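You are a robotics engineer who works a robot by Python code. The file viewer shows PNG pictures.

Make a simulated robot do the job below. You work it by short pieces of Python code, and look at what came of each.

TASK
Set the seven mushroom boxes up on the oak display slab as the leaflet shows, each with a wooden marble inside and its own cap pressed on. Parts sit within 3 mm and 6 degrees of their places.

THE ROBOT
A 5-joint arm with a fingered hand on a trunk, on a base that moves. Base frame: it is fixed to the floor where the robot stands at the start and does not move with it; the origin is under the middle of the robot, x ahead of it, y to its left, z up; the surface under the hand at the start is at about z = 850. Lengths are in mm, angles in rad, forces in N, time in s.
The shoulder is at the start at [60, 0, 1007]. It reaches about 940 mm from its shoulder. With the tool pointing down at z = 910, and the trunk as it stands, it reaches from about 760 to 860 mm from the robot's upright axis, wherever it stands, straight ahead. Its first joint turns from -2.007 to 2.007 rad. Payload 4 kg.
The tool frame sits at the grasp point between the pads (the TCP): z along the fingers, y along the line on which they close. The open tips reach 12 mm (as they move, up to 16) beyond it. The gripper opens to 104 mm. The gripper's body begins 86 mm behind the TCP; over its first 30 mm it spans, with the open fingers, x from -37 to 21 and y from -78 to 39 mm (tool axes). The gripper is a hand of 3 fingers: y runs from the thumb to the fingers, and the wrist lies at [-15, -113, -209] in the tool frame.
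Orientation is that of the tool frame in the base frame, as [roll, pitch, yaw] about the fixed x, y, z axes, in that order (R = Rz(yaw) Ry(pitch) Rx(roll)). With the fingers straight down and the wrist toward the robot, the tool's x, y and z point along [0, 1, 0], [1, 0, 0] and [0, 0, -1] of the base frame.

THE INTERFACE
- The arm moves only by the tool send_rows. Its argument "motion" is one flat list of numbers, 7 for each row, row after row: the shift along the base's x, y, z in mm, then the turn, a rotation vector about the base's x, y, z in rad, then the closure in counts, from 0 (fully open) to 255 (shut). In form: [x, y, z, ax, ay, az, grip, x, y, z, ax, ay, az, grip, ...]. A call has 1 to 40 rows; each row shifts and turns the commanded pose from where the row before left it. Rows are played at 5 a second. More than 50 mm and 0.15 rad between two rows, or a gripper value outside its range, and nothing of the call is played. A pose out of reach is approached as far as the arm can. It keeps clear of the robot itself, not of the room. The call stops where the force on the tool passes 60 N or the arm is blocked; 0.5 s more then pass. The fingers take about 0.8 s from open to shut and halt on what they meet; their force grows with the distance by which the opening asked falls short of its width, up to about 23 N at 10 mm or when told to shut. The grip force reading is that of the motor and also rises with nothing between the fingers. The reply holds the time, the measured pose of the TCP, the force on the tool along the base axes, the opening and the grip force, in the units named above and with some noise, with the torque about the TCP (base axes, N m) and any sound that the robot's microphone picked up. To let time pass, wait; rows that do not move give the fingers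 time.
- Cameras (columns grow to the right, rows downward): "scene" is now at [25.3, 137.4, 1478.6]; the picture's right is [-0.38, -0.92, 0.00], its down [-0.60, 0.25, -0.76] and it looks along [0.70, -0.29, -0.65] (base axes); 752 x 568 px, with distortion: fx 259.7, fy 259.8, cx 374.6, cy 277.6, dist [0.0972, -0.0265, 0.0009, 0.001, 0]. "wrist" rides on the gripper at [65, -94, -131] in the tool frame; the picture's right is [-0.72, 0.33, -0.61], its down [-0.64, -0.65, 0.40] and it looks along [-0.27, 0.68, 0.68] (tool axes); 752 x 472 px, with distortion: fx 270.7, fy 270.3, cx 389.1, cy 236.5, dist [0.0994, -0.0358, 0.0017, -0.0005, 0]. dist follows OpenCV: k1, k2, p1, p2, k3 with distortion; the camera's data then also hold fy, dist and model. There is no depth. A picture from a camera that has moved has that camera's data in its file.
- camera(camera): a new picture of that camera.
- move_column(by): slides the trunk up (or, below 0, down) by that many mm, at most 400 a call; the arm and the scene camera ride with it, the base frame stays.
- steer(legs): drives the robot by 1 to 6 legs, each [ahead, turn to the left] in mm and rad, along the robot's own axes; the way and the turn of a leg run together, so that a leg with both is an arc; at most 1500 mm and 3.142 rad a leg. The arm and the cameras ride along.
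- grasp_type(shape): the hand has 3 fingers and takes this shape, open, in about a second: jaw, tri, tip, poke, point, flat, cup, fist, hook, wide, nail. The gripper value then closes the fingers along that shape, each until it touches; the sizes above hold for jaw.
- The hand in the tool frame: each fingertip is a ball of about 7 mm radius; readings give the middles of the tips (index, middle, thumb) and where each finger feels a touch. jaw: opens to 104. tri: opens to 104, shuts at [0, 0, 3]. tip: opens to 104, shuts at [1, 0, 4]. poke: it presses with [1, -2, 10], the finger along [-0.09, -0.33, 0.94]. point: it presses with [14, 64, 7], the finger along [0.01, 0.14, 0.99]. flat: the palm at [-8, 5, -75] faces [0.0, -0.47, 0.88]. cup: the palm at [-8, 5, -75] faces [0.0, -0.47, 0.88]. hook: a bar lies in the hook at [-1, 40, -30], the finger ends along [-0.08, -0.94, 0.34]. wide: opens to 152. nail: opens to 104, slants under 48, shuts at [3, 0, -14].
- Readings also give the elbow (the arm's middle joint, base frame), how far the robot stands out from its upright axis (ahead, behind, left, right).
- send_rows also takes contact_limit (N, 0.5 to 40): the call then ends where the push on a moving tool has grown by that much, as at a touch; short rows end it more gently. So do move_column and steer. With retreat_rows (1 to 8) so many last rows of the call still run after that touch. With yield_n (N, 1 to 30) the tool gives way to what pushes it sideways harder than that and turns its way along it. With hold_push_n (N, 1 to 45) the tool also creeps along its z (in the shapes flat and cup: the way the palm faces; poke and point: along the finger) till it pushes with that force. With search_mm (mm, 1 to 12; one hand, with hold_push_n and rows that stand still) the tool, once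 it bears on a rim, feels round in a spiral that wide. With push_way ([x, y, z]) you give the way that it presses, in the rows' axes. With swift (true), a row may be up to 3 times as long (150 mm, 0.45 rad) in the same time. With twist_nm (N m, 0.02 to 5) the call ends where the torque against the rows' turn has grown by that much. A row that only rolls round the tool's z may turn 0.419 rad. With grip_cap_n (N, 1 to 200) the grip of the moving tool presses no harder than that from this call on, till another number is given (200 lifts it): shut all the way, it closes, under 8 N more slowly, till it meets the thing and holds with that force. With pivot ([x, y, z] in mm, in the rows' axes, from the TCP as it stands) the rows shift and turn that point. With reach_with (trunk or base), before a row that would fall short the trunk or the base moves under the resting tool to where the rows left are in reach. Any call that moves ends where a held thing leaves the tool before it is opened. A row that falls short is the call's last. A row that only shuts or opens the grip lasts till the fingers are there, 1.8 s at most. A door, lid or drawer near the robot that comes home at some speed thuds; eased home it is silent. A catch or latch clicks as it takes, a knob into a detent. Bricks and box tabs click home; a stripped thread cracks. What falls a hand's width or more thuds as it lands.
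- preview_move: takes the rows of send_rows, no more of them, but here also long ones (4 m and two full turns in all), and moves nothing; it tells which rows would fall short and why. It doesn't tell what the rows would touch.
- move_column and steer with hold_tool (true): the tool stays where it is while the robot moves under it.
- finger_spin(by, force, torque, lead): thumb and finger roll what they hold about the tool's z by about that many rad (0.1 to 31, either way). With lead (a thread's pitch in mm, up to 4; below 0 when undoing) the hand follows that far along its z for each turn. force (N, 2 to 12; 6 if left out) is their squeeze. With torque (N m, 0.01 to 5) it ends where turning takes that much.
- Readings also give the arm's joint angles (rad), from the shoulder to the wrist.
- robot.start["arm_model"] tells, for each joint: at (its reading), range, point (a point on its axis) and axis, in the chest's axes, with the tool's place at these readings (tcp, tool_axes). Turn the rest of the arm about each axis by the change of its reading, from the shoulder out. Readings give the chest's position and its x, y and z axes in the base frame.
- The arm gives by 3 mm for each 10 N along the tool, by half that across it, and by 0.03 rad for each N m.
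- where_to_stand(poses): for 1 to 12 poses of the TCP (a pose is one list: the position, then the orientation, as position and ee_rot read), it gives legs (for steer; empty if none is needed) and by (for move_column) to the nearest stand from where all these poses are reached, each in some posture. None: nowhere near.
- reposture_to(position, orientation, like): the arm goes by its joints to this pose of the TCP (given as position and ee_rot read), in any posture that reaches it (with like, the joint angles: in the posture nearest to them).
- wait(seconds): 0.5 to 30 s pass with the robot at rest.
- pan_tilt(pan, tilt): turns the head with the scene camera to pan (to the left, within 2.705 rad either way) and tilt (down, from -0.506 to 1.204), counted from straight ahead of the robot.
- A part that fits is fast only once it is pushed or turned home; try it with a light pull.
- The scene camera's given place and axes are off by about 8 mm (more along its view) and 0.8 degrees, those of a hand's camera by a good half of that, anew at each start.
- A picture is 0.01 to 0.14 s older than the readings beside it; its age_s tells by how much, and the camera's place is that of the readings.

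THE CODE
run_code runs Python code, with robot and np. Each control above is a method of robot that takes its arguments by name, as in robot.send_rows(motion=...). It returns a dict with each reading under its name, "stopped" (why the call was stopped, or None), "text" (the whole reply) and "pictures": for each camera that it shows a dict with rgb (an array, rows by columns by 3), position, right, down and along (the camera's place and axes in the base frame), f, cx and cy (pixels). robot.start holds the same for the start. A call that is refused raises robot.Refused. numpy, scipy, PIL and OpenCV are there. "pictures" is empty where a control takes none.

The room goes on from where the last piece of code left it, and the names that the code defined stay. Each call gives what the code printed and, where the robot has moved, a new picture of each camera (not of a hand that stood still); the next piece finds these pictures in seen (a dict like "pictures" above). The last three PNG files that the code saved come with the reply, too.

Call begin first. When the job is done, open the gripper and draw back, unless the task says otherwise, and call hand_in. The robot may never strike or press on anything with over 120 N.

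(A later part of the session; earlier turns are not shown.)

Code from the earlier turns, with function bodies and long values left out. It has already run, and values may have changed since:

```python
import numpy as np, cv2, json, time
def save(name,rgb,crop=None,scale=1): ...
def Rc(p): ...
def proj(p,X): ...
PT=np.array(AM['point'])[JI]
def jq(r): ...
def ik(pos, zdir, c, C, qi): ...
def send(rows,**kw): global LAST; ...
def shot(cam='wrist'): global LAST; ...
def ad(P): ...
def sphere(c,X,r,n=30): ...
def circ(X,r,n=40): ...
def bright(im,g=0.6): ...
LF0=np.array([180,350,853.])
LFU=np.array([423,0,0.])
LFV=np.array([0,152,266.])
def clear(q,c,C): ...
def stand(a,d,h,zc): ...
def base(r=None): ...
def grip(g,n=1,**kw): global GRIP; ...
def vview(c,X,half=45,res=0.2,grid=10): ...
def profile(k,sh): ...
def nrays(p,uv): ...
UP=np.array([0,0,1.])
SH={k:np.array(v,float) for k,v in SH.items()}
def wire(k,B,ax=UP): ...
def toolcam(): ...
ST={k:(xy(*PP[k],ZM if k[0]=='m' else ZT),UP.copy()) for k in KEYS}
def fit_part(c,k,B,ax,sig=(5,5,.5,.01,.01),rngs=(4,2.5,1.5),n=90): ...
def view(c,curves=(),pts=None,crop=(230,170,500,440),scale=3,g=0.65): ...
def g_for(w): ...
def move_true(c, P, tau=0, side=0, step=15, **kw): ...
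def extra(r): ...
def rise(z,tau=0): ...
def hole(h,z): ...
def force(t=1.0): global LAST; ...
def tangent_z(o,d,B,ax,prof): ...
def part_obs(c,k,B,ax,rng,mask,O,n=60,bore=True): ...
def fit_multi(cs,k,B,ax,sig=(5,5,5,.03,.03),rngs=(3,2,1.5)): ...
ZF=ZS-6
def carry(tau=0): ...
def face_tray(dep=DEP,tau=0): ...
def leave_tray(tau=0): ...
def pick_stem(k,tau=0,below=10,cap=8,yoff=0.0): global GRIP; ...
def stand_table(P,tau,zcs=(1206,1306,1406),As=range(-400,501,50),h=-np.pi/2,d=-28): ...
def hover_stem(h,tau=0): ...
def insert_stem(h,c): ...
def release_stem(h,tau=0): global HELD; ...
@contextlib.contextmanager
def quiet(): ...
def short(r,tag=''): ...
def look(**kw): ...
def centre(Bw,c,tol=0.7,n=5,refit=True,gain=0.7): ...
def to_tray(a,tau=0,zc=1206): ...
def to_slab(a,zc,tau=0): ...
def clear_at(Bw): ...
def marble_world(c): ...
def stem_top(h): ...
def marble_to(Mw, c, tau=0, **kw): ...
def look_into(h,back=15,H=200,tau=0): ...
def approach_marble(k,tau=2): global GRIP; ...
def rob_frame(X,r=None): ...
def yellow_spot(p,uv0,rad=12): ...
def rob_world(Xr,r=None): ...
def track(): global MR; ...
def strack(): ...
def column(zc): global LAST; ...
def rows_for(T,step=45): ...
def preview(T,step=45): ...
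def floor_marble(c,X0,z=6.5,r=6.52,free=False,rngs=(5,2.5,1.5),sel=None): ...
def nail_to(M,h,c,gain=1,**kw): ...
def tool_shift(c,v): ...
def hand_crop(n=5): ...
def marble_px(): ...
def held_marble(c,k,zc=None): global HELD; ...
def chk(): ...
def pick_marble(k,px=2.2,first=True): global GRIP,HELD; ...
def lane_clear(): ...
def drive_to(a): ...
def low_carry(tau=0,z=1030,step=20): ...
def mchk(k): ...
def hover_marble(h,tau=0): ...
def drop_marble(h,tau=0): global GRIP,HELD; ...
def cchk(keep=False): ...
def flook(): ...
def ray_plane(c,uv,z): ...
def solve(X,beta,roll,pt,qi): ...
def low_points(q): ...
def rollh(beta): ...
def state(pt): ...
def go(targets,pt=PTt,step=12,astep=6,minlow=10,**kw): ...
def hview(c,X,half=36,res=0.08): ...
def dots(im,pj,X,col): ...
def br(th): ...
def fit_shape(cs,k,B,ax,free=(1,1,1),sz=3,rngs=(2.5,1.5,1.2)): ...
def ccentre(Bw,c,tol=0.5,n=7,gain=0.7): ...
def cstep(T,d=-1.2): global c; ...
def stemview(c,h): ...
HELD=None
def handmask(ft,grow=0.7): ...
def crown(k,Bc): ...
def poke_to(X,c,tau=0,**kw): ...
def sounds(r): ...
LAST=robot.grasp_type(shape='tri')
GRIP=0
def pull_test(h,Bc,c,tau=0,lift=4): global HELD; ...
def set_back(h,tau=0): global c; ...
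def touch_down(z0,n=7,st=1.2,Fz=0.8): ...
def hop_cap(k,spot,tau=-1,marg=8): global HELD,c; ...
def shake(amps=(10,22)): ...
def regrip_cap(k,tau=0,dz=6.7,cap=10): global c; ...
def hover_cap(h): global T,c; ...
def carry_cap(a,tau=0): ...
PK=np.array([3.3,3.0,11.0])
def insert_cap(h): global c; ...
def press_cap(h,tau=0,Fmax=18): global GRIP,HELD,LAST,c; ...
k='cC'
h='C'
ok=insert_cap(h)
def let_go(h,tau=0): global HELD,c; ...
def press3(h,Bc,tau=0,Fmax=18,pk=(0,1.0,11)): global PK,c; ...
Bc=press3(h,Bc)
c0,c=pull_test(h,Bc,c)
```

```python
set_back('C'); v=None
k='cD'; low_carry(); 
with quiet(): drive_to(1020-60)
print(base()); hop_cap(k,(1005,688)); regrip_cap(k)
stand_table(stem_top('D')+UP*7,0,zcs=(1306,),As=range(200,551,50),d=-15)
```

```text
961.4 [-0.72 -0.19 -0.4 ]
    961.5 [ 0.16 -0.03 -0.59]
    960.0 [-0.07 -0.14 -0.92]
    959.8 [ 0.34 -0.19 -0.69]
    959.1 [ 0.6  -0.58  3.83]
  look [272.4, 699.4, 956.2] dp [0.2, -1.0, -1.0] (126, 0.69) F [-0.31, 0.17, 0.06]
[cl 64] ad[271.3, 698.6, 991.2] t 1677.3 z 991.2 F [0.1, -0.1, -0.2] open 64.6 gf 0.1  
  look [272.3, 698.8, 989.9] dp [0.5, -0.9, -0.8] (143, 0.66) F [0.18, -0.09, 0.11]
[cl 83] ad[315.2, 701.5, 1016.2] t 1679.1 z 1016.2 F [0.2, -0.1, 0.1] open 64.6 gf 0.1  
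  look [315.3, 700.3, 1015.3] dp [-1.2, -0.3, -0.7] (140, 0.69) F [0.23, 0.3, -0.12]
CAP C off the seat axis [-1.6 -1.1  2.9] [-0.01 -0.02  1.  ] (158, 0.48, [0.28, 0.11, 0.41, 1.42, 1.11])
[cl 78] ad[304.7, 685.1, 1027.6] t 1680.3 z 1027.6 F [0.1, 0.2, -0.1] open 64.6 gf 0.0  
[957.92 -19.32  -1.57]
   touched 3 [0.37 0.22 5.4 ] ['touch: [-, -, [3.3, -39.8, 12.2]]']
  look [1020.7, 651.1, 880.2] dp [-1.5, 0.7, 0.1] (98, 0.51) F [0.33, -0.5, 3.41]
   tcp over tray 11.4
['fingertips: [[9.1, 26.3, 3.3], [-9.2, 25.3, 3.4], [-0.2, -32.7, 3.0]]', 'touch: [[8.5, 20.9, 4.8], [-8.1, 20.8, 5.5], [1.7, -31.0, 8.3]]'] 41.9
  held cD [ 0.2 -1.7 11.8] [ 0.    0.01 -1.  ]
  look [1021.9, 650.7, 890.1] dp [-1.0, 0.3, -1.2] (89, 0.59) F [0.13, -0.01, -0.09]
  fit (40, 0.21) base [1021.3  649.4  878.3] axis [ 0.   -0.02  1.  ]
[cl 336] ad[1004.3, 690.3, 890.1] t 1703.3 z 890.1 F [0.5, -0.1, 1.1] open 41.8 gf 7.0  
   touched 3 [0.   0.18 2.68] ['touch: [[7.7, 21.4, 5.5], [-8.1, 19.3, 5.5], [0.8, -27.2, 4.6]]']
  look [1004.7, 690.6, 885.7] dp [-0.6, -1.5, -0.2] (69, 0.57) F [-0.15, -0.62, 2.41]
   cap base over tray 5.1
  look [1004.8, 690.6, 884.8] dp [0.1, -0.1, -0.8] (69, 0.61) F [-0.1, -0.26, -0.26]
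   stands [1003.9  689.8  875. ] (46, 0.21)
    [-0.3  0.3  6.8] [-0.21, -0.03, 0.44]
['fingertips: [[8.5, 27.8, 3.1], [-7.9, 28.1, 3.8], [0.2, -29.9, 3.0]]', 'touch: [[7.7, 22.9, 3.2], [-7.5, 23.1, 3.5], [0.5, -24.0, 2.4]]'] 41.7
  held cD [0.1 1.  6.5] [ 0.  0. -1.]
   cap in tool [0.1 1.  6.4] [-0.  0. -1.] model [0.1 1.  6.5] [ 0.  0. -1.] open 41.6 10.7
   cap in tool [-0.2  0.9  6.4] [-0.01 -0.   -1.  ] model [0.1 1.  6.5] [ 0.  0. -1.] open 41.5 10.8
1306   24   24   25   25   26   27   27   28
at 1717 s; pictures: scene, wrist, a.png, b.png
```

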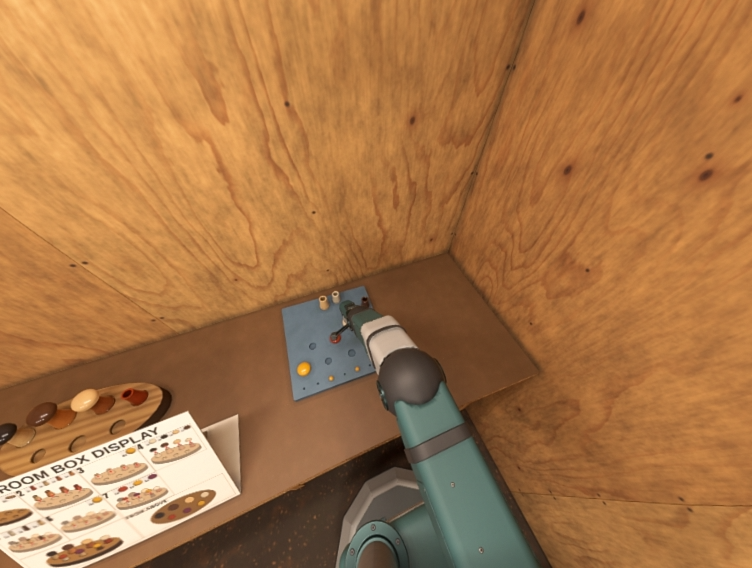

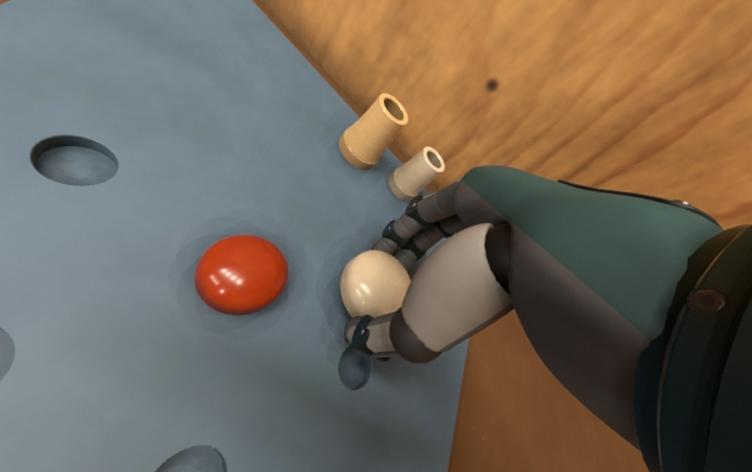

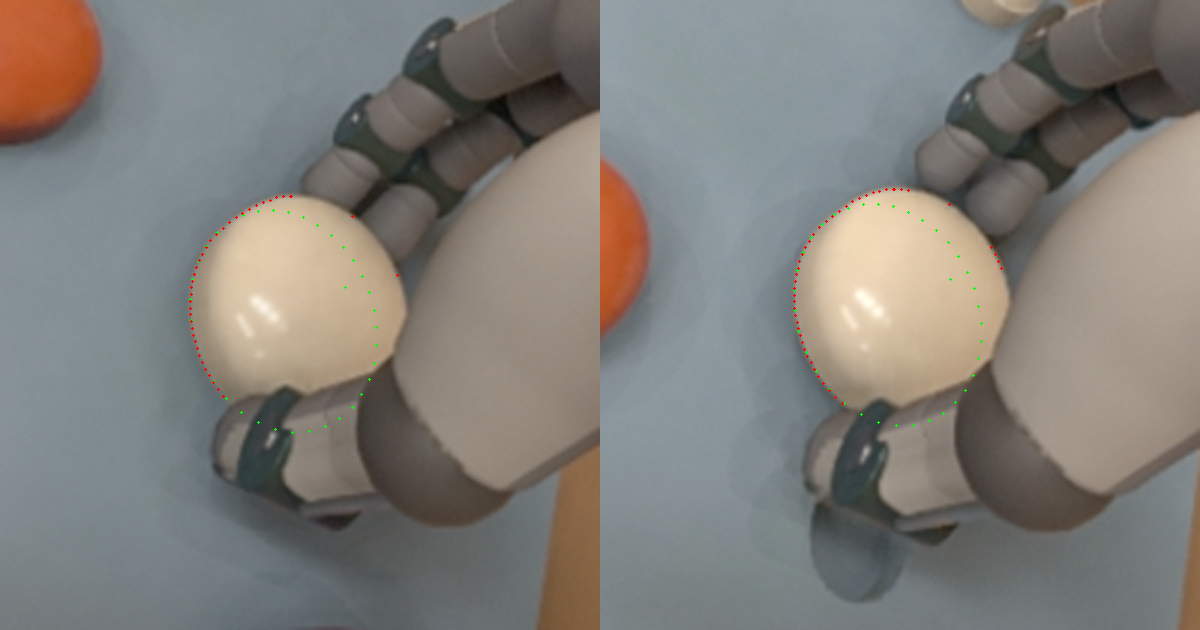

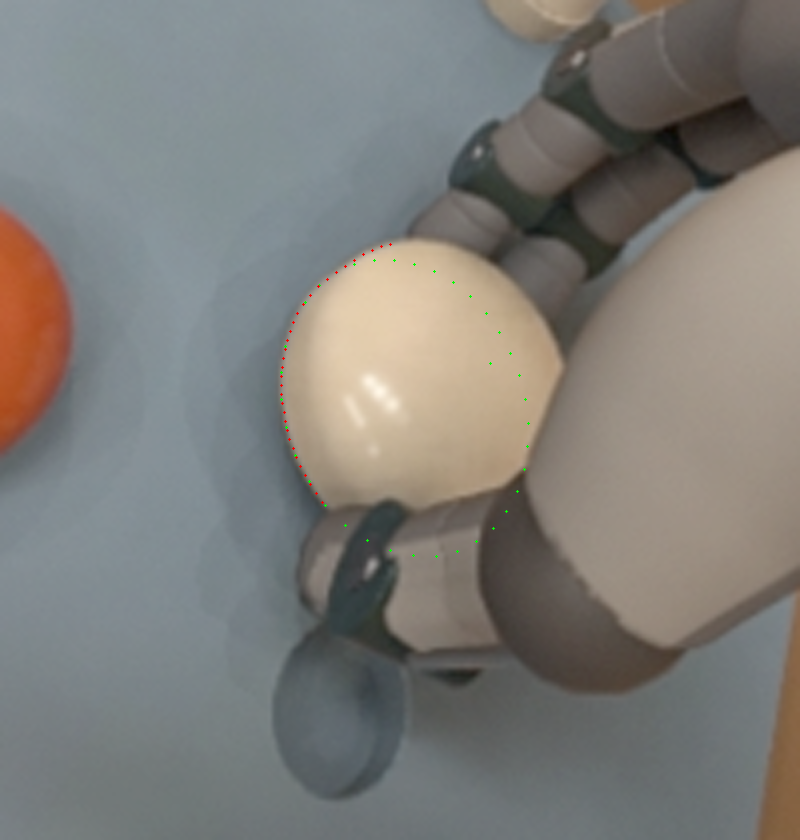

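```python
carry_cap(380); h='D'; hover_cap(h); ok=insert_cap(h); print(ok)
def sideview(c,h,half=55):
    X=hole(h,ZF+40); im,pj,el=vview(c,X,half,2*half/600); im=np.ascontiguousarray(im); B=hole(h,ZF); T=B+UP*SH['s'+h][1]
    dots(im,pj,circ(B+UP*8,SH['s'+h][0],50),(0,255,0)); dots(im,pj,circ(T,SH['c'+h][0],50),(0,255,255)); return im
save('b.png',np.hstack([sideview(c,'B'),sideview(c,'C')]))
```

```text
cap in tool [0.3 0.9 6.5] [-0.01 -0.   -1.  ] model [0.1 1.  6.5] [ 0.  0. -1.] open 41.5 10.0
[374.54 -20.57  -1.55]
   cap in tool [-0.5  0.7  6.6] [ 0.    0.01 -1.  ] model [0.1 1.  6.5] [ 0.  0. -1.] open 41.2 9.7
  stem [-0.2 -0.5  0. ] (46, 0.62) clear ((np.float64(24.13966319224533), 'fore'), array([-0.2,  0. ]))
   err [ 2.6 -2.   9.4] held [-0.5  0.7  6.5] [-0.  0. -1.] axis [-0.  0.  1.] (136, 0.49)
   err [-0.3 -0.6  0.2] held [0.1 0.3 6.5] [ 0.  0. -1.] axis [-0.  0.  1.] (134, 0.47)
   err [ 0.3 -0.2  0.5] held [-0.6  0.3  6.5] [-0.  0. -1.] axis [-0.  0.  1.] (131, 0.48)
  model [-0.7  0.5  7.6] seen [-1.1  0.4  7.6] F [-0.12 -0.26 -0.06] [-0.01, 0.03, 0.04] 41.1 []
  model [-0.8  0.8  6.4] seen [-1.2  0.7  6.4] F [-0.02  0.09  0.29] [0.03, 0.0, -0.01] 41.1 []
  model [-0.5 -0.9  5.9] seen [-0.8 -1.   5.9] F [ 0.14 -0.06 -0.49] [-0.01, -0.01, -0.01] 41.1 []
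  model [0.8 0.  4.5] seen [ 0.4 -0.1  4.5] F [-0.36  0.04  0.04] [0.03, -0.02, -0.02] 41.1 []
  model [0.8 0.3 3. ] seen [0.7 0.5 3. ] F [-0.06 -0.11 -0.36] [-0.03, 0.0, -0.01] 40.9 []
  model [0.3 0.2 1.8] seen [-0.1  0.3  1.8] F [-0.03 -0.36 -0.49] [0.03, -0.03, -0.01] 41.0 []
  model [0.3 0.2 1.2] seen [-0.1  0.3  1.2] F [-0.75 -0.16  1.29] [0.0, 0.01, 0.03] 41.0 []
  model [-0.1 -0.5  1.1] seen [-0.4 -0.2  1.1] F [ 0.8  -0.09  2.63] [0.02, 0.01, 0.04] 41.0 []
True
at 1748 s; pictures: scene, wrist, a.png, b.png
```

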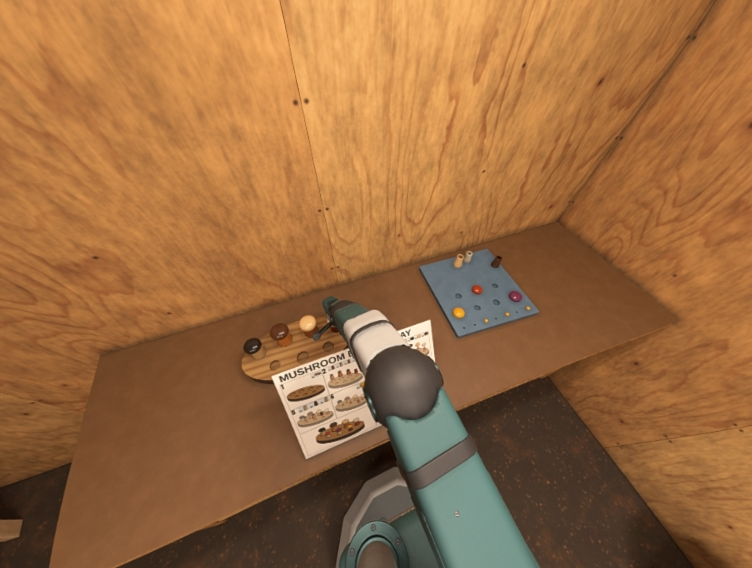

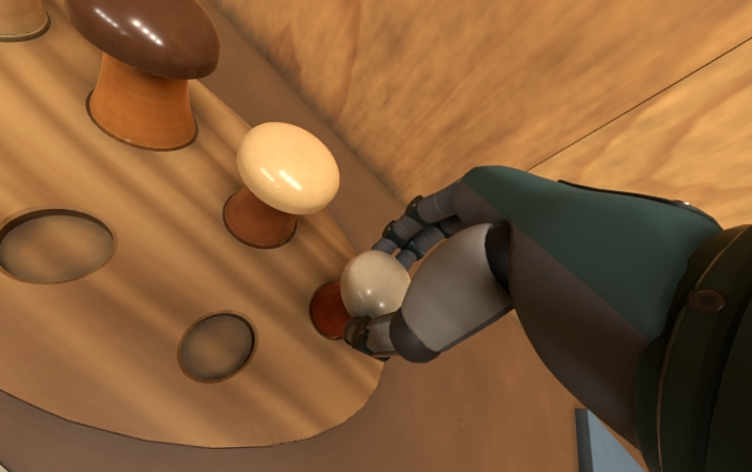

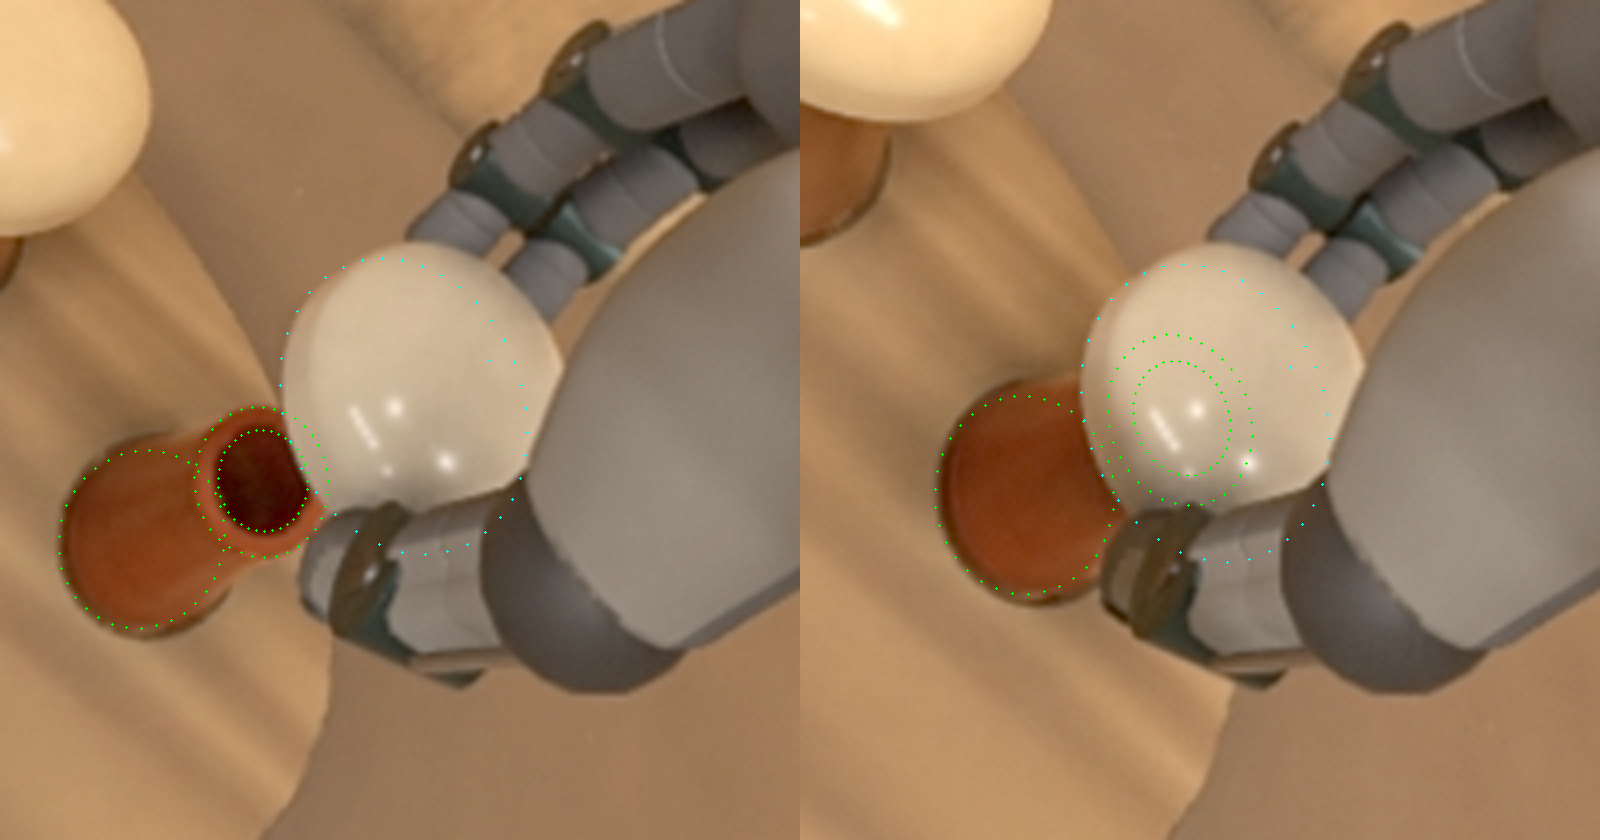

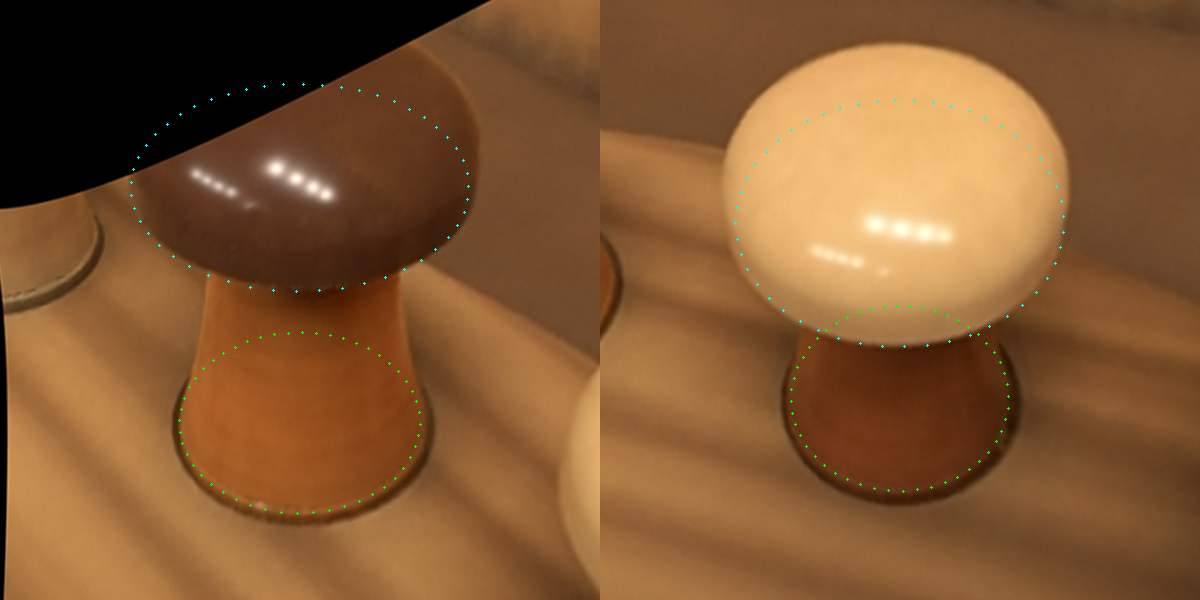

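```python
Bc=let_go(h); Bc=press3(h,Bc,pk=(1.0,0.5,11)); c0,c=pull_test(h,Bc,c)
```

```text
CAP [-0.3  0.   1.5] [-0.02 -0.04  1.  ] (151, 0.51, [0.37, 0.12, 0.48, 1.93, 1.37])
[[9.6, 1.3, 5.0], [-10.2, 1.4, 2.8], [-0.4, -3.0, 2.0]] 15.6
   [ 0.5 -0.3  1.7] [ 0.72 -0.11  2.03] 0.2 [] []
   [ 0.5 -0.2  1.5] [0.56 0.   3.05] 0.2 [] []
   [0.7 0.  1.4] [-0.4   0.19  6.53] 0.2 [] []
   [0.7 0.2 1.3] [-1.05  0.07 10.42] 0.2 [] []
   [0.6 0.2 1.4] [-1.52 -0.58 11.73] 0.2 [] ['heard: snap']
CAP [-0.4 -0.7  1.7] [-0.01 -0.01  1.  ] (118, 0.64, [0.29, 0.13, 0.38, 0.94, 0.87])
  look [360.1, 683.6, 949.5] dp [0.1, -0.7, -1.9] (131, 0.53) F [-0.04, -0.26, 0.09]
['fingertips: [[8.9, 27.7, 3.4], [-7.6, 27.7, 3.7], [-0.1, -27.8, 2.7]]', 'touch: [[7.9, 23.3, 2.7], [-7.9, 23.3, 2.4], [0.7, -22.9, 2.9]]']
  look [360.0, 683.6, 949.3] dp [0.0, -0.6, -1.9] (135, 0.54) F [-0.15, 0.02, -0.2]
  look [359.4, 682.3, 953.4] dp [-0.3, -0.2, -0.3] (136, 0.47) F [0.03, 0.19, -0.46]
lift 4.1 [ 0.31  0.23 -0.67]
at 1780 s; pictures: scene, wrist, b.png, a.png
```

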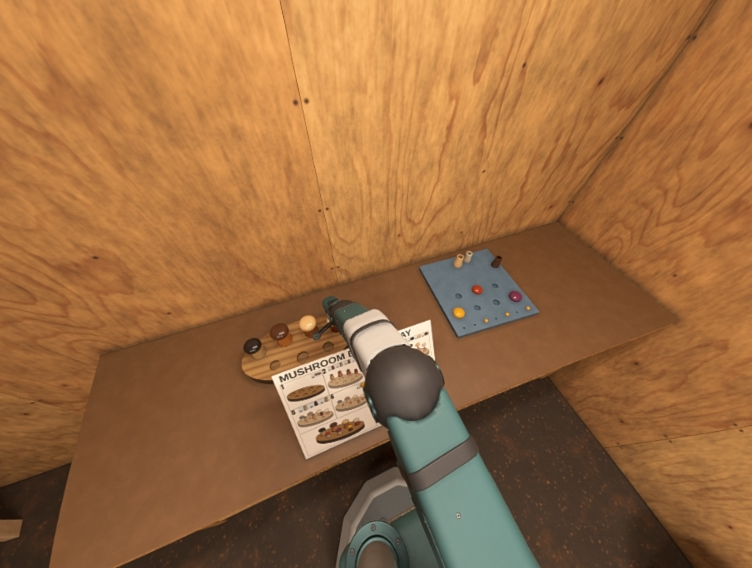

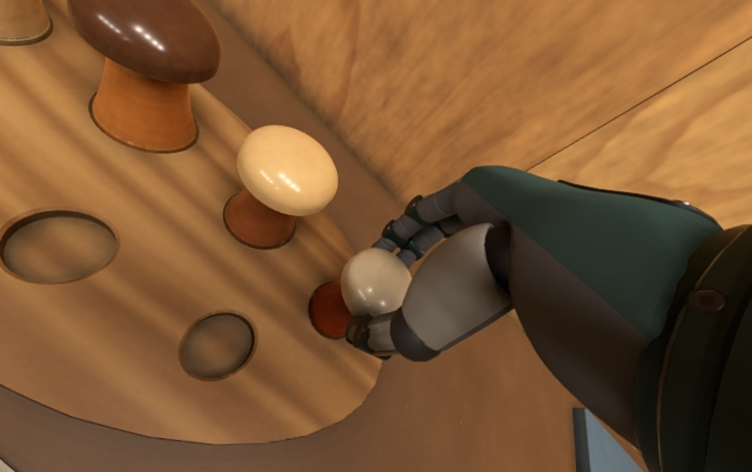

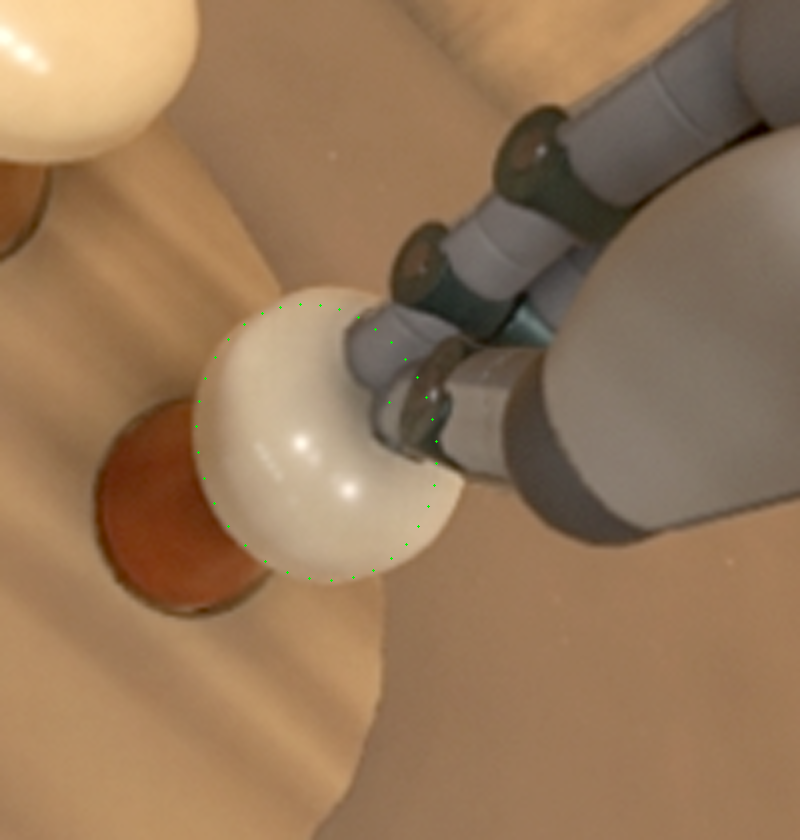

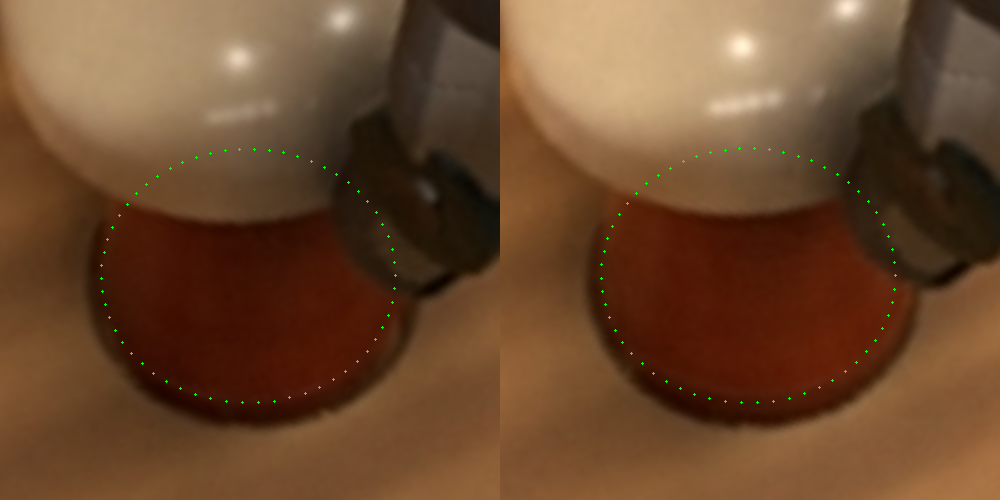

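```python
def g(im): 
    im=im.astype(float); return np.clip(255*(im/110.)**0.8,0,255).astype(np.uint8)
save('a.png',np.hstack([g(stemview(c0,h)),g(stemview(c,h))]))
HEARD=[]
class RW:
    def __init__(s,r): s._r=r
    def __getattr__(s,n):
        f=getattr(s._r,n)
        if not callable(f) or n=='Refused': return f
        def w(*a,**kw):
            r=f(*a,**kw)
            try:
                for l in r['text'].split('\n'):
                    if l.startswith('heard'): HEARD.append((r.get('t'),n,l))
            except Exception: pass
            return r
        return w
robot0=robot; robot=RW(robot0)
print(robot.camera(camera='wrist')['text'])
```

```text
taken
at 1780 s; pictures: a.png
```

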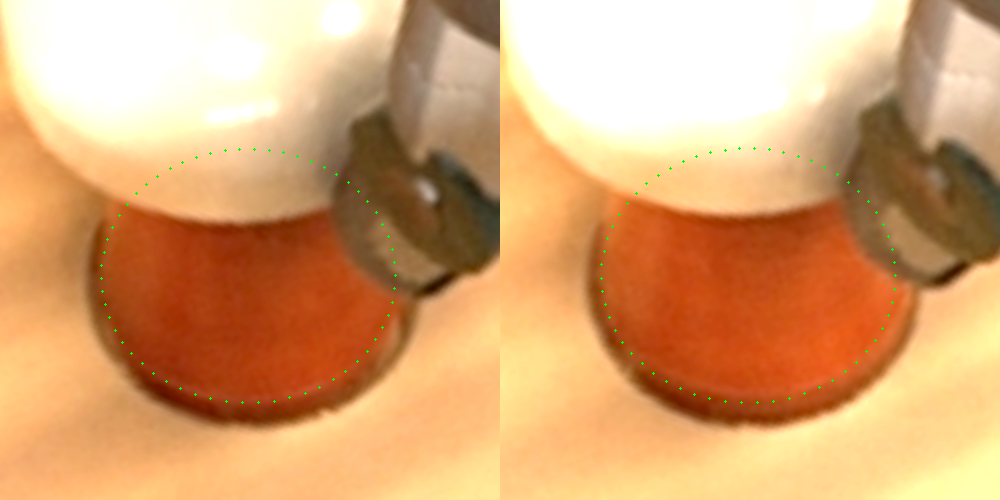

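```python
set_back('D')
def repress(h,tau=0,Fmax=18):
    global c,PK
    k='c'+h; Bc=ST[k][0]*[1,1,0]+UP*(stem_top(h)[2]+0.7); Cr=crown(k,Bc); PK=np.array([1.0,0.5,11])
    with quiet():
        grip(255,3,grip_cap_n=15); poke_to(Cr+UP*35,None,tau,step=20); c=look()
        Bf,ax,q,pts=fit_part(c,k,Bc,UP,sig=(2,2,.1,.002,.002)); Cr=crown(k,Bf)
        poke_to(Cr+UP*5,c,tau,step=8); c=look()
        for i in range(3):
            e=c['P']+c['R']@PK-Cr
            if np.linalg.norm(e[:2])<0.8: break
            send([[-e[0]*.7,-e[1]*.7,0,0,0,0,GRIP]]); c=look()
    for i in range(18):
        r=send([[0,0,-1.5,0,0,0,GRIP]]); F=force(0.5)
        if F[2]>Fmax or np.linalg.norm(F[:2])>0.2*F[2]+1.5: break
    F=force(2.0)
    with quiet(): c=look()
    print(h,ad(Bf-hole(h,Bc[2])).round(1),'tips',ad(c['P']+c['R']@PK-Cr).round(1),F,HEARD)
    send([[0,0,3,0,0,0,GRIP]]*4+[[0,0,12,0,0,0,GRIP]]*3)
rise(1030); repress('C')
with quiet(): low_carry(); drive_to(150)
repress('B'); rise(1030); repress('A')
```

```text
953.5 [ 0.4   0.19 -0.91]
    953.1 [-0.03 -0.03 -0.38]
    949.8 [-0.08 -0.25 -0.23]
    949.6 [-0.19 -0.39  0.07]
    949.6 [-0.13 -0.89  2.26]
  look [358.9, 683.8, 947.6] dp [-0.8, -1.0, 0.4] (130, 0.49) F [-0.07, -0.14, 0.0]
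[cl 49] ad[357.7, 683.8, 979.7] t 1788.6 z 979.7 F [-0.6, -0.7, -0.2] open 62.9 gf 0.1  
  look [358.3, 683.6, 978.9] dp [-0.1, -0.7, -0.6] (134, 0.54) F [0.07, 0.22, 0.04]
[cl 62] ad[403.7, 683.0, 1006.2] t 1790.4 z 1006.2 F [1.0, -0.4, 1.0] open 62.9 gf 0.1  
  look [404.7, 683.1, 1005.7] dp [0.1, -1.1, -0.3] (129, 0.55) F [0.13, -0.54, -0.24]
CAP D off the seat axis [-0.2 -0.5  2.1] [-0.01 -0.03  1.  ] (173, 0.58, [0.27, 0.11, 0.39, 1.57, 1.17])
[cl 73] ad[404.7, 683.8, 1030.1] t 1791.4 z 1030.1 F [0.8, -0.8, 0.1] open 62.9 gf 0.1  
C [-0.7 -0.7  0. ] tips [-0.9 -0.1  1.5] [ 1.99  0.37 20.73] []
B [ 0.1 -0.2  0. ] tips [-0.4  1.4  2.2] [-2.16 -0.9  18.18] []
[cl 96] ad[182.8, 702.5, 1031.4] t 1832.8 z 1031.4 F [0.8, 0.1, -0.1] open 0.0 gf 14.8  
A [0.3 1.1 0. ] tips [-0.5  1.2  1.9] [-3.53 -3.   19.56] []
at 1850 s; pictures: scene, wrist, a.png
```

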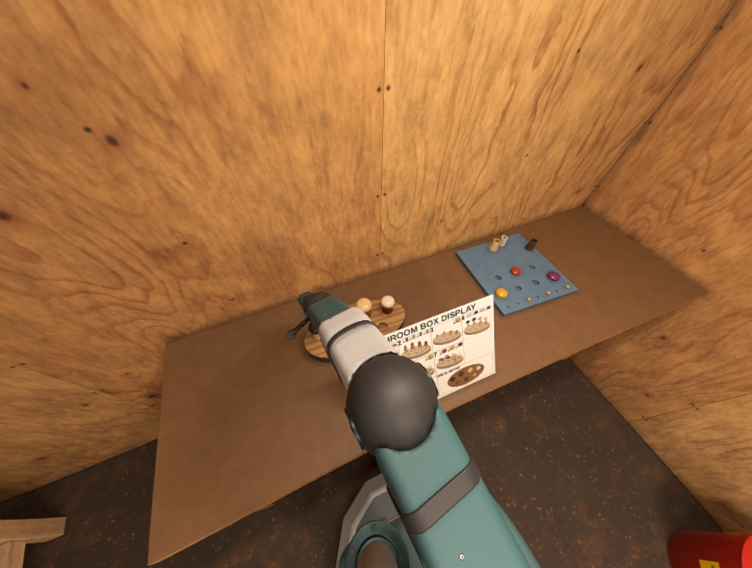

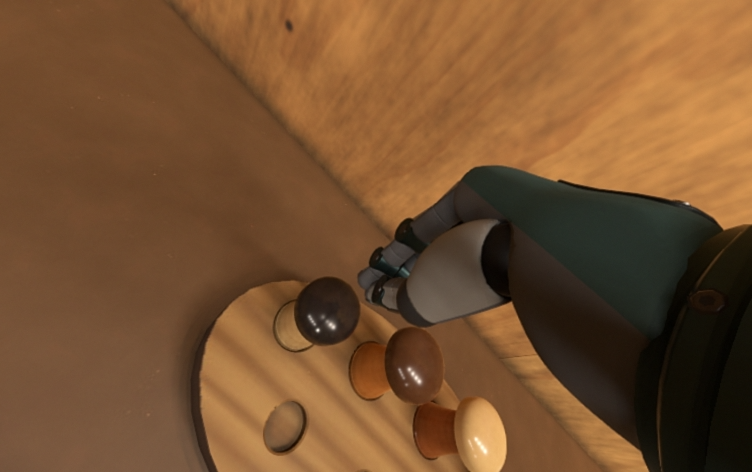

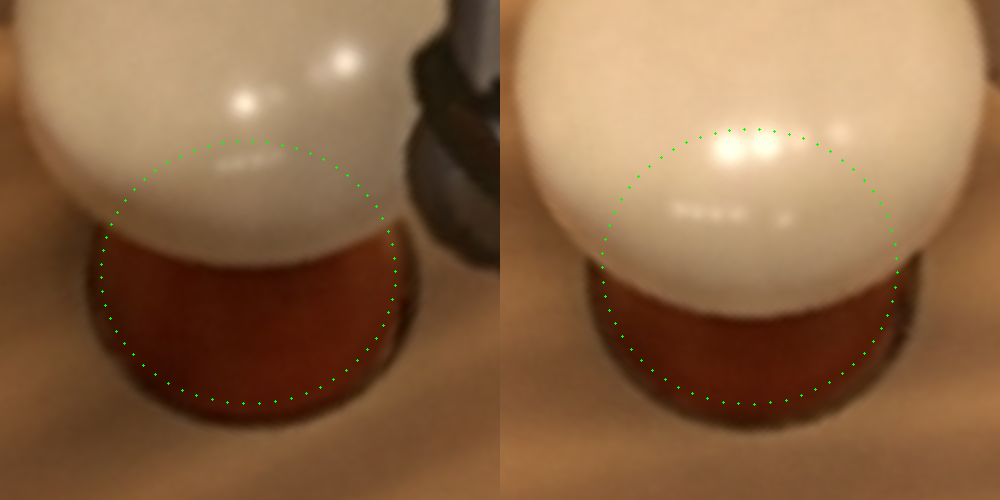

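```python
rise(1040)
def sideproj(p,xp=8,res=0.2,yr=(-60,70),zr=(-90,20)):
    tc=toolcam(); y=np.arange(yr[0],yr[1],res); z=np.arange(zr[0],zr[1],res); Y=np.stack(np.broadcast_arrays(xp,y[None,:],z[:,None]),-1)
    uv=proj(tc,Y.reshape(-1,3)).reshape(len(z),len(y),2).astype(np.float32); im=np.ascontiguousarray(bright(cv2.remap(p['rgb'],uv[...,0],uv[...,1],cv2.INTER_CUBIC),0.6))
    for yy in range(yr[0],yr[1],10): cv2.line(im,(int((yy-yr[0])/res),0),(int((yy-yr[0])/res),6 if yy else 30),(255,255,0),1)
    for zz in range(zr[0],zr[1],10): cv2.line(im,(0,int((zz-zr[0])/res)),(6 if zz else 30,int((zz-zr[0])/res)),(255,255,0),1)
    return im,(lambda X:np.c_[(np.array(X).reshape(-1,3)[:,1]-yr[0])/res,(np.array(X).reshape(-1,3)[:,2]-zr[0])/res])
def fing_tri(ft):
    ft=np.array(ft,float); S=[]
    for t in ft[:2]:
        if t[2]<-30: continue
        k1=t+[0,4,-20]; k2=np.array([t[0]*.8-1,0.6*t[1]+25,-42]); S.append([(t,7),(k1,9),(k2,11),(np.array((t[0]*.8-1,33,-75.)),13)])
    t=ft[2]; k1=t+[0,-5,-19]; k2=np.array([-2,0.55*t[1]-25,-50]); S.append([(t,7.5),(k1,10.5),(k2,11),(np.array((-3,-38,-80.)),15)])
    return S
ims=[]; PICS={}
for w in (22,36):
    grip(g_for(w),4); p=shot(); PICS[w]=p; im,pj=sideproj(p); tc=toolcam()
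    for ch in fing_tri(LAST['fingertips'])[:1]:
        for X,r in ch:
            Xs=sphere(tc,X,r,30); d=Xs-tc['position']; Xs=tc['position']+d*((8-tc['position'][0])/d[:,0])[:,None]; dots(im,pj,Xs,(0,255,0))
    print(LAST['fingertips']); ims.append(im)
save('a.png',np.hstack(ims))
v=[]
for w in (22,36):
    p=PICS[w]; cc=dict(toolcam()); cc['rgb']=p['rgb']; v.append(view(cc,[np.vstack([sphere(cc,X,r,30) for X,r in ch]) for ch in fing_tri(p['m']['fingertips'])],None,(340,150,520,350),4))
save('b.png',np.hstack(v))
```

```text
[cl 105] ad[98.0, 687.3, 1039.3] t 1851.0 z 1039.3 F [0.2, -0.8, 0.2] open 0.0 gf 15.2  
[[7.8, 18.0, 3.9], [-8.6, 17.7, 4.6], [-0.1, -18.8, 3.2]]
[[9.2, 25.1, 4.6], [-8.2, 25.1, 4.4], [0.3, -24.7, 2.8]]
at 1855 s; pictures: scene, wrist, a.png, b.png
```

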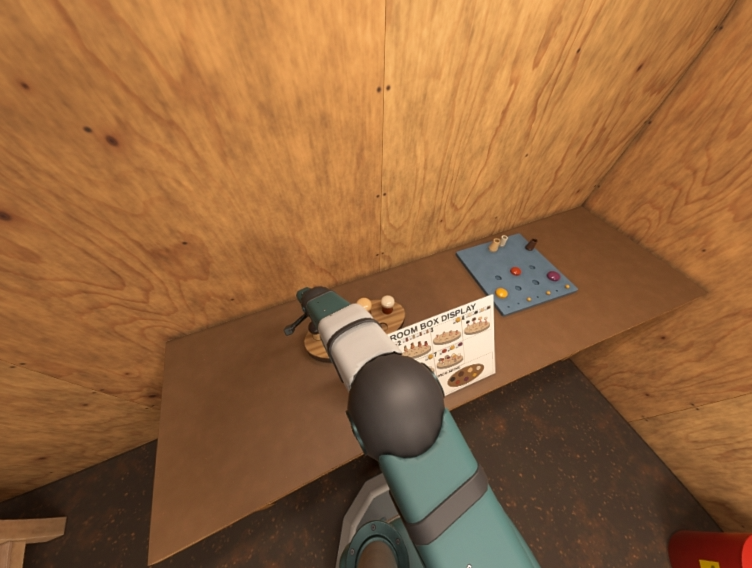

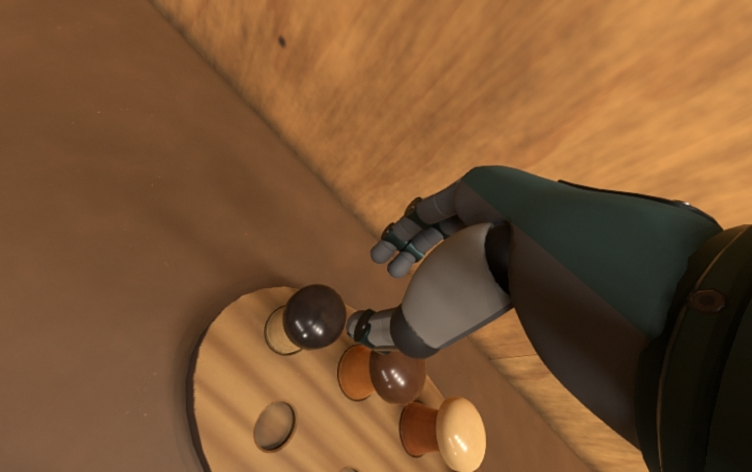

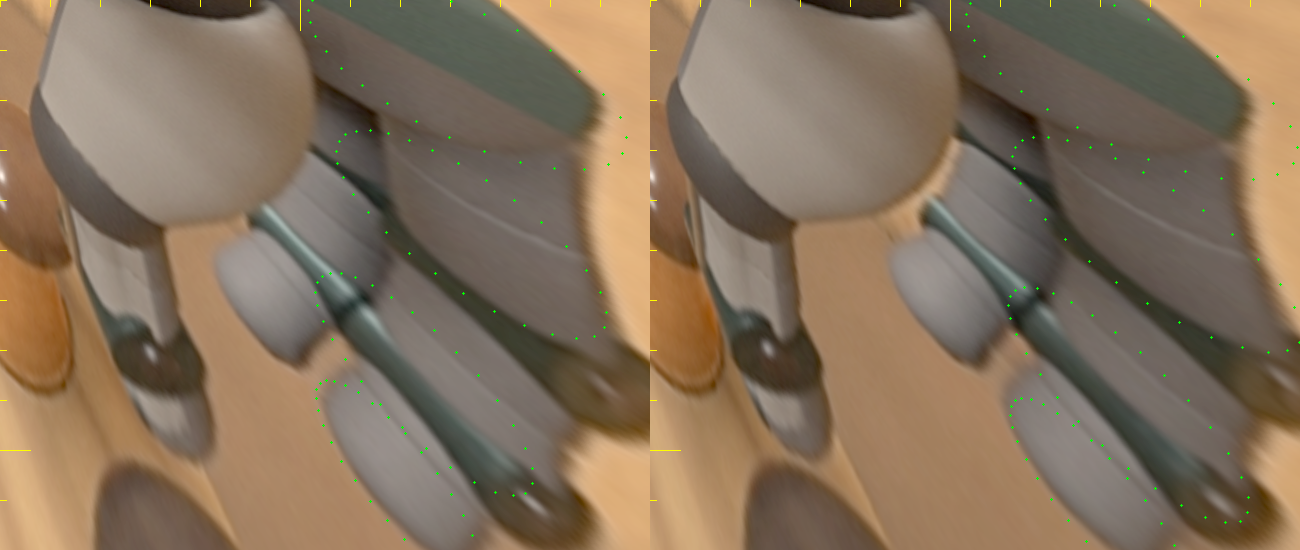

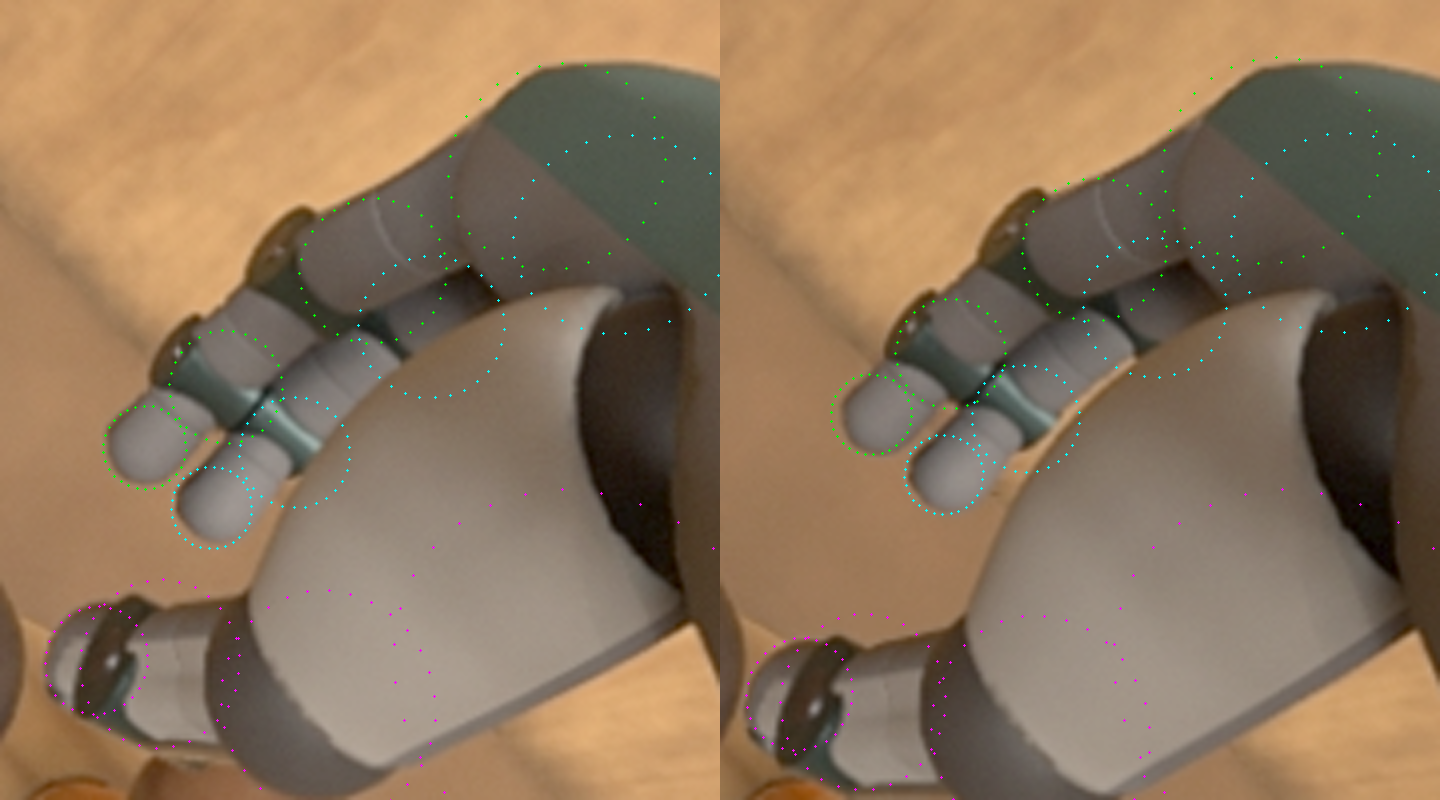

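```python
tc=toolcam()
def bp(px,x):
    uv=np.array(px,float)/4+[340,150]; d=(nrays(tc,uv[None])@Rc(tc).T)[0]; return (tc['position']+d*(x-tc['position'][0])/d[0]).round(1)
print('w22 tip',bp((146,443),8.3),'mid tip',bp((215,503),-8.6))
print('DIP',bp((215,380),8.3),bp((178,352),16),'mid',bp((290,418),-8.6)); print('PIP',bp((315,285),8.3),bp((282,250),17))
print('w36 DIP',bp((950-720,355),8.3),bp((912-720,325),16),'PIP',bp((1045-720,265),8.3),bp((1012-720,228),17))
print(ad(np.array(LF0)) if False else LF0,LFU,LFV)
```

```text
w22 tip [ 8.3 17.2  1.9] mid tip [-8.6 17.7  3.1]
DIP [  8.3  24.3 -13.2] [ 16.   24.3 -12.5] mid [ -8.6  31.6 -10.8]
PIP [  8.3  35.2 -33. ] [ 17.   33.  -35.3]
w36 DIP [  8.3  29.7 -14.5] [ 16.   31.  -12.6] PIP [  8.3  39.9 -33.6] [ 17.   38.8 -35.3]
[180. 350. 853.] [423.   0.   0.] [  0. 152. 266.]
at 1855 s; pictures: none, as the robot has not moved
```

```python
def chain_pts(chs):
    S=[];r=[]
    for ch in chs:
        for (a,ra),(b,rb) in zip(ch[:-1],ch[1:]):
            for f in np.linspace(0,1,6): S.append(np.array(a,float)*(1-f)+np.array(b,float)*f); r.append(ra*(1-f)+rb*f)
    return np.array(S),np.array(r)
def hand_tri(w):
    ty=w/2+7; chs=[]
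    for x in (8.5,-8.5):
        t=np.array([x,ty,4.]); chs.append([(t,7.3),(t+[0,7,-17],8.7),((x,0.75*ty+21.5,-34),10),((x*1.2,33,-75),15)])
    t=np.array([0,-ty,3.]); chs.append([(t,8),(t+[0,-5,-19],10.5),((-2,-0.55*ty-25,-50),12),((-3,-38,-80),17)])
    return chain_pts(chs)
def hand_nail(w):
    ty=w/2+7; t=np.array([2.5,ty,-14.]); chs=[[(t,7.5),(t+[0,18,-9],9),((4,0.5*ty+40,-46),10.5),((6,33,-75),15)],[((-9,-3,-50),7.5),((-9,12,-38),9),((-9,33,-42),10.5),((-9,33,-75),15)]]
    t=np.array([2.5,-ty,-15.]); chs.append([(t,8),(t+[-1,-20,-5],11.5),((-2,-0.5*ty-36,-52),13),((-3,-40,-80),17)])
    return chain_pts(chs)
def mush_profile(h,cap=True,stem=True):
    r,z=profile('s'+h,SH['s'+h]); H=SH['s'+h][1]; pts=[np.c_[r,z]]
    if cap:
        r2,z2=profile('c'+h,SH['c'+h]); pts+=[np.c_[np.linspace(r[-1],r2[0],10),np.full(10,H)],np.c_[r2,z2+H+.5]]
    else: pts+=[np.c_[np.linspace(r[-1],0,10),np.full(10,H)]]
    return np.vstack(pts)
def mush_clear(P,R,hand,hs):
    S,r=hand; W=P+S@R.T; best=(1e9,'')
    for h,cap in hs:
        pr=mush_profile(h,cap); d=W-hole(h,ZF); u=np.c_[np.linalg.norm(d[:,:2],axis=1),d[:,2]]
        D=np.linalg.norm(u[:,None]-pr[None],axis=2).min(1)
        ins=np.array([cv2.pointPolygonTest(np.vstack([pr,[[0,0]]]).astype(np.float32),(float(a),float(b)),False)>0 for a,b in u]); D=np.where(ins,-D,D)-r
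        best=min(best,(D.min(),h))
    return best
BACK=[(h_,True) for h_ in 'ABCD']
def evalpose(a,d,hd,zc,X,tau,pt,hand,hs,side=0):
    # X: world point where tool point pt goes
    c_,C_=stand(a,d,hd,zc); sh=c_+C_@PT[0]; P=X.copy(); q=None
    for _ in range(2):
        u=P-sh;u[2]=0;u/=np.linalg.norm(u); l=np.array([-u[1],u[0],0]); z=-np.tan(np.radians(tau))*u+np.tan(np.radians(side))*l+np.array([0,0,-1.]); uu=C_.T@u
        q,R,e=ik(P,z,c_,C_,np.array([-np.arctan2(uu[1],uu[0]),.9,1.2,.3,0]) if q is None else q)
        if e>1: return None
        P=X-R@pt
    if q[2]<0.4: return None
    return clear(q,c_,C_)[0],mush_clear(P,R,hand,hs),q
def table(X,taus,pt,hand,hs,As,d=-15,hd=-np.pi/2,zcs=(1206,1306,1406)):
    print('        a ',' '.join(f'{a:8d}' for a in As))
    for tau in taus:
        for zc in zcs:
            row=[]
            for a in As:
                t=evalpose(a,d,hd,zc,X,tau,pt,hand,hs); row.append('     .  ' if not t else f'{t[0]:4.0f}/{t[1][0]:2.0f}{t[1][1]}')
            print(f't{tau:3d} {zc}',' '.join(row))
for h_ in 'FG':
    print(h_); X=hole(h_,ZF+SH['s'+h_][1]-11); table(X,(9,12,15),np.array([0,0,3.5]),hand_tri(2*SH['s'+h_][2]+3),BACK,range(-100,501,100),zcs=(1206,1306,1406))
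```

```text
F
        a      -100        0      100      200      300      400      500
t  9 1206    3/13C    2/13C    2/15C    3/13B    6/11B    7/10B      .  
t  9 1306    3/13C    2/13C    2/15C    3/13B    6/11B   10/10B      .  
t  9 1406    3/13C    2/13C    2/15C    3/13B    6/11B   10/10B      .  
t 12 1206   10/11C   12/11C   13/12C   14/11B   14/ 9B   15/ 8B      .  
t 12 1306   13/11C   13/11C   13/12C   15/11B   17/ 9B   18/ 8B      .  
t 12 1406   14/11C   13/11C   13/12C   15/11B   17/ 9B   19/ 8B      .  
t 15 1206   16/ 8C   19/ 8C   20/11C   21/ 9B   22/ 6B   22/ 5B      .  
t 15 1306   20/ 8C   22/ 8C   24/11C   25/ 9B   26/ 6B   24/ 5B      .  
t 15 1406   20/ 8C   24/ 8C   25/11C   26/ 9B   27/ 6B   24/ 5B      .  
G
        a      -100        0      100      200      300      400      500
t  9 1206   -1/-2D    2/-2D    3/-1D    3/ 3D    5/ 8C    5/ 6C    6/ 6C
t  9 1306    1/-2D    4/-2D    3/-1D    3/ 3D    5/ 8C    8/ 6C    9/ 6C
t  9 1406      .      4/-2D    3/-1D    3/ 3D    5/ 8C    8/ 6C   10/ 6C
t 12 1206    5/-4D    8/-4D   10/-2D   11/ 2D   12/ 6C   13/ 3C   14/ 3C
t 12 1306    7/-4D   12/-4D   14/-2D   15/ 2D   16/ 6C   17/ 3C   17/ 3C
t 12 1406      .     12/-4D   15/-2D   15/ 2D   17/ 6C   19/ 3C   18/ 3C
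t 15 1206    7/-6D   16/-6D   18/-4D   19/ 1D   20/ 4C   21/ 1C   21/ 1C
t 15 1306    9/-6D   19/-6D   21/-4D   23/ 1D   24/ 4C   25/ 1C   25/ 1C
t 15 1406      .     19/-6D   23/-4D   25/ 1D   26/ 4C   27/ 1C   25/ 1C
at 1855 s; pictures: none, as the robot has not moved
```

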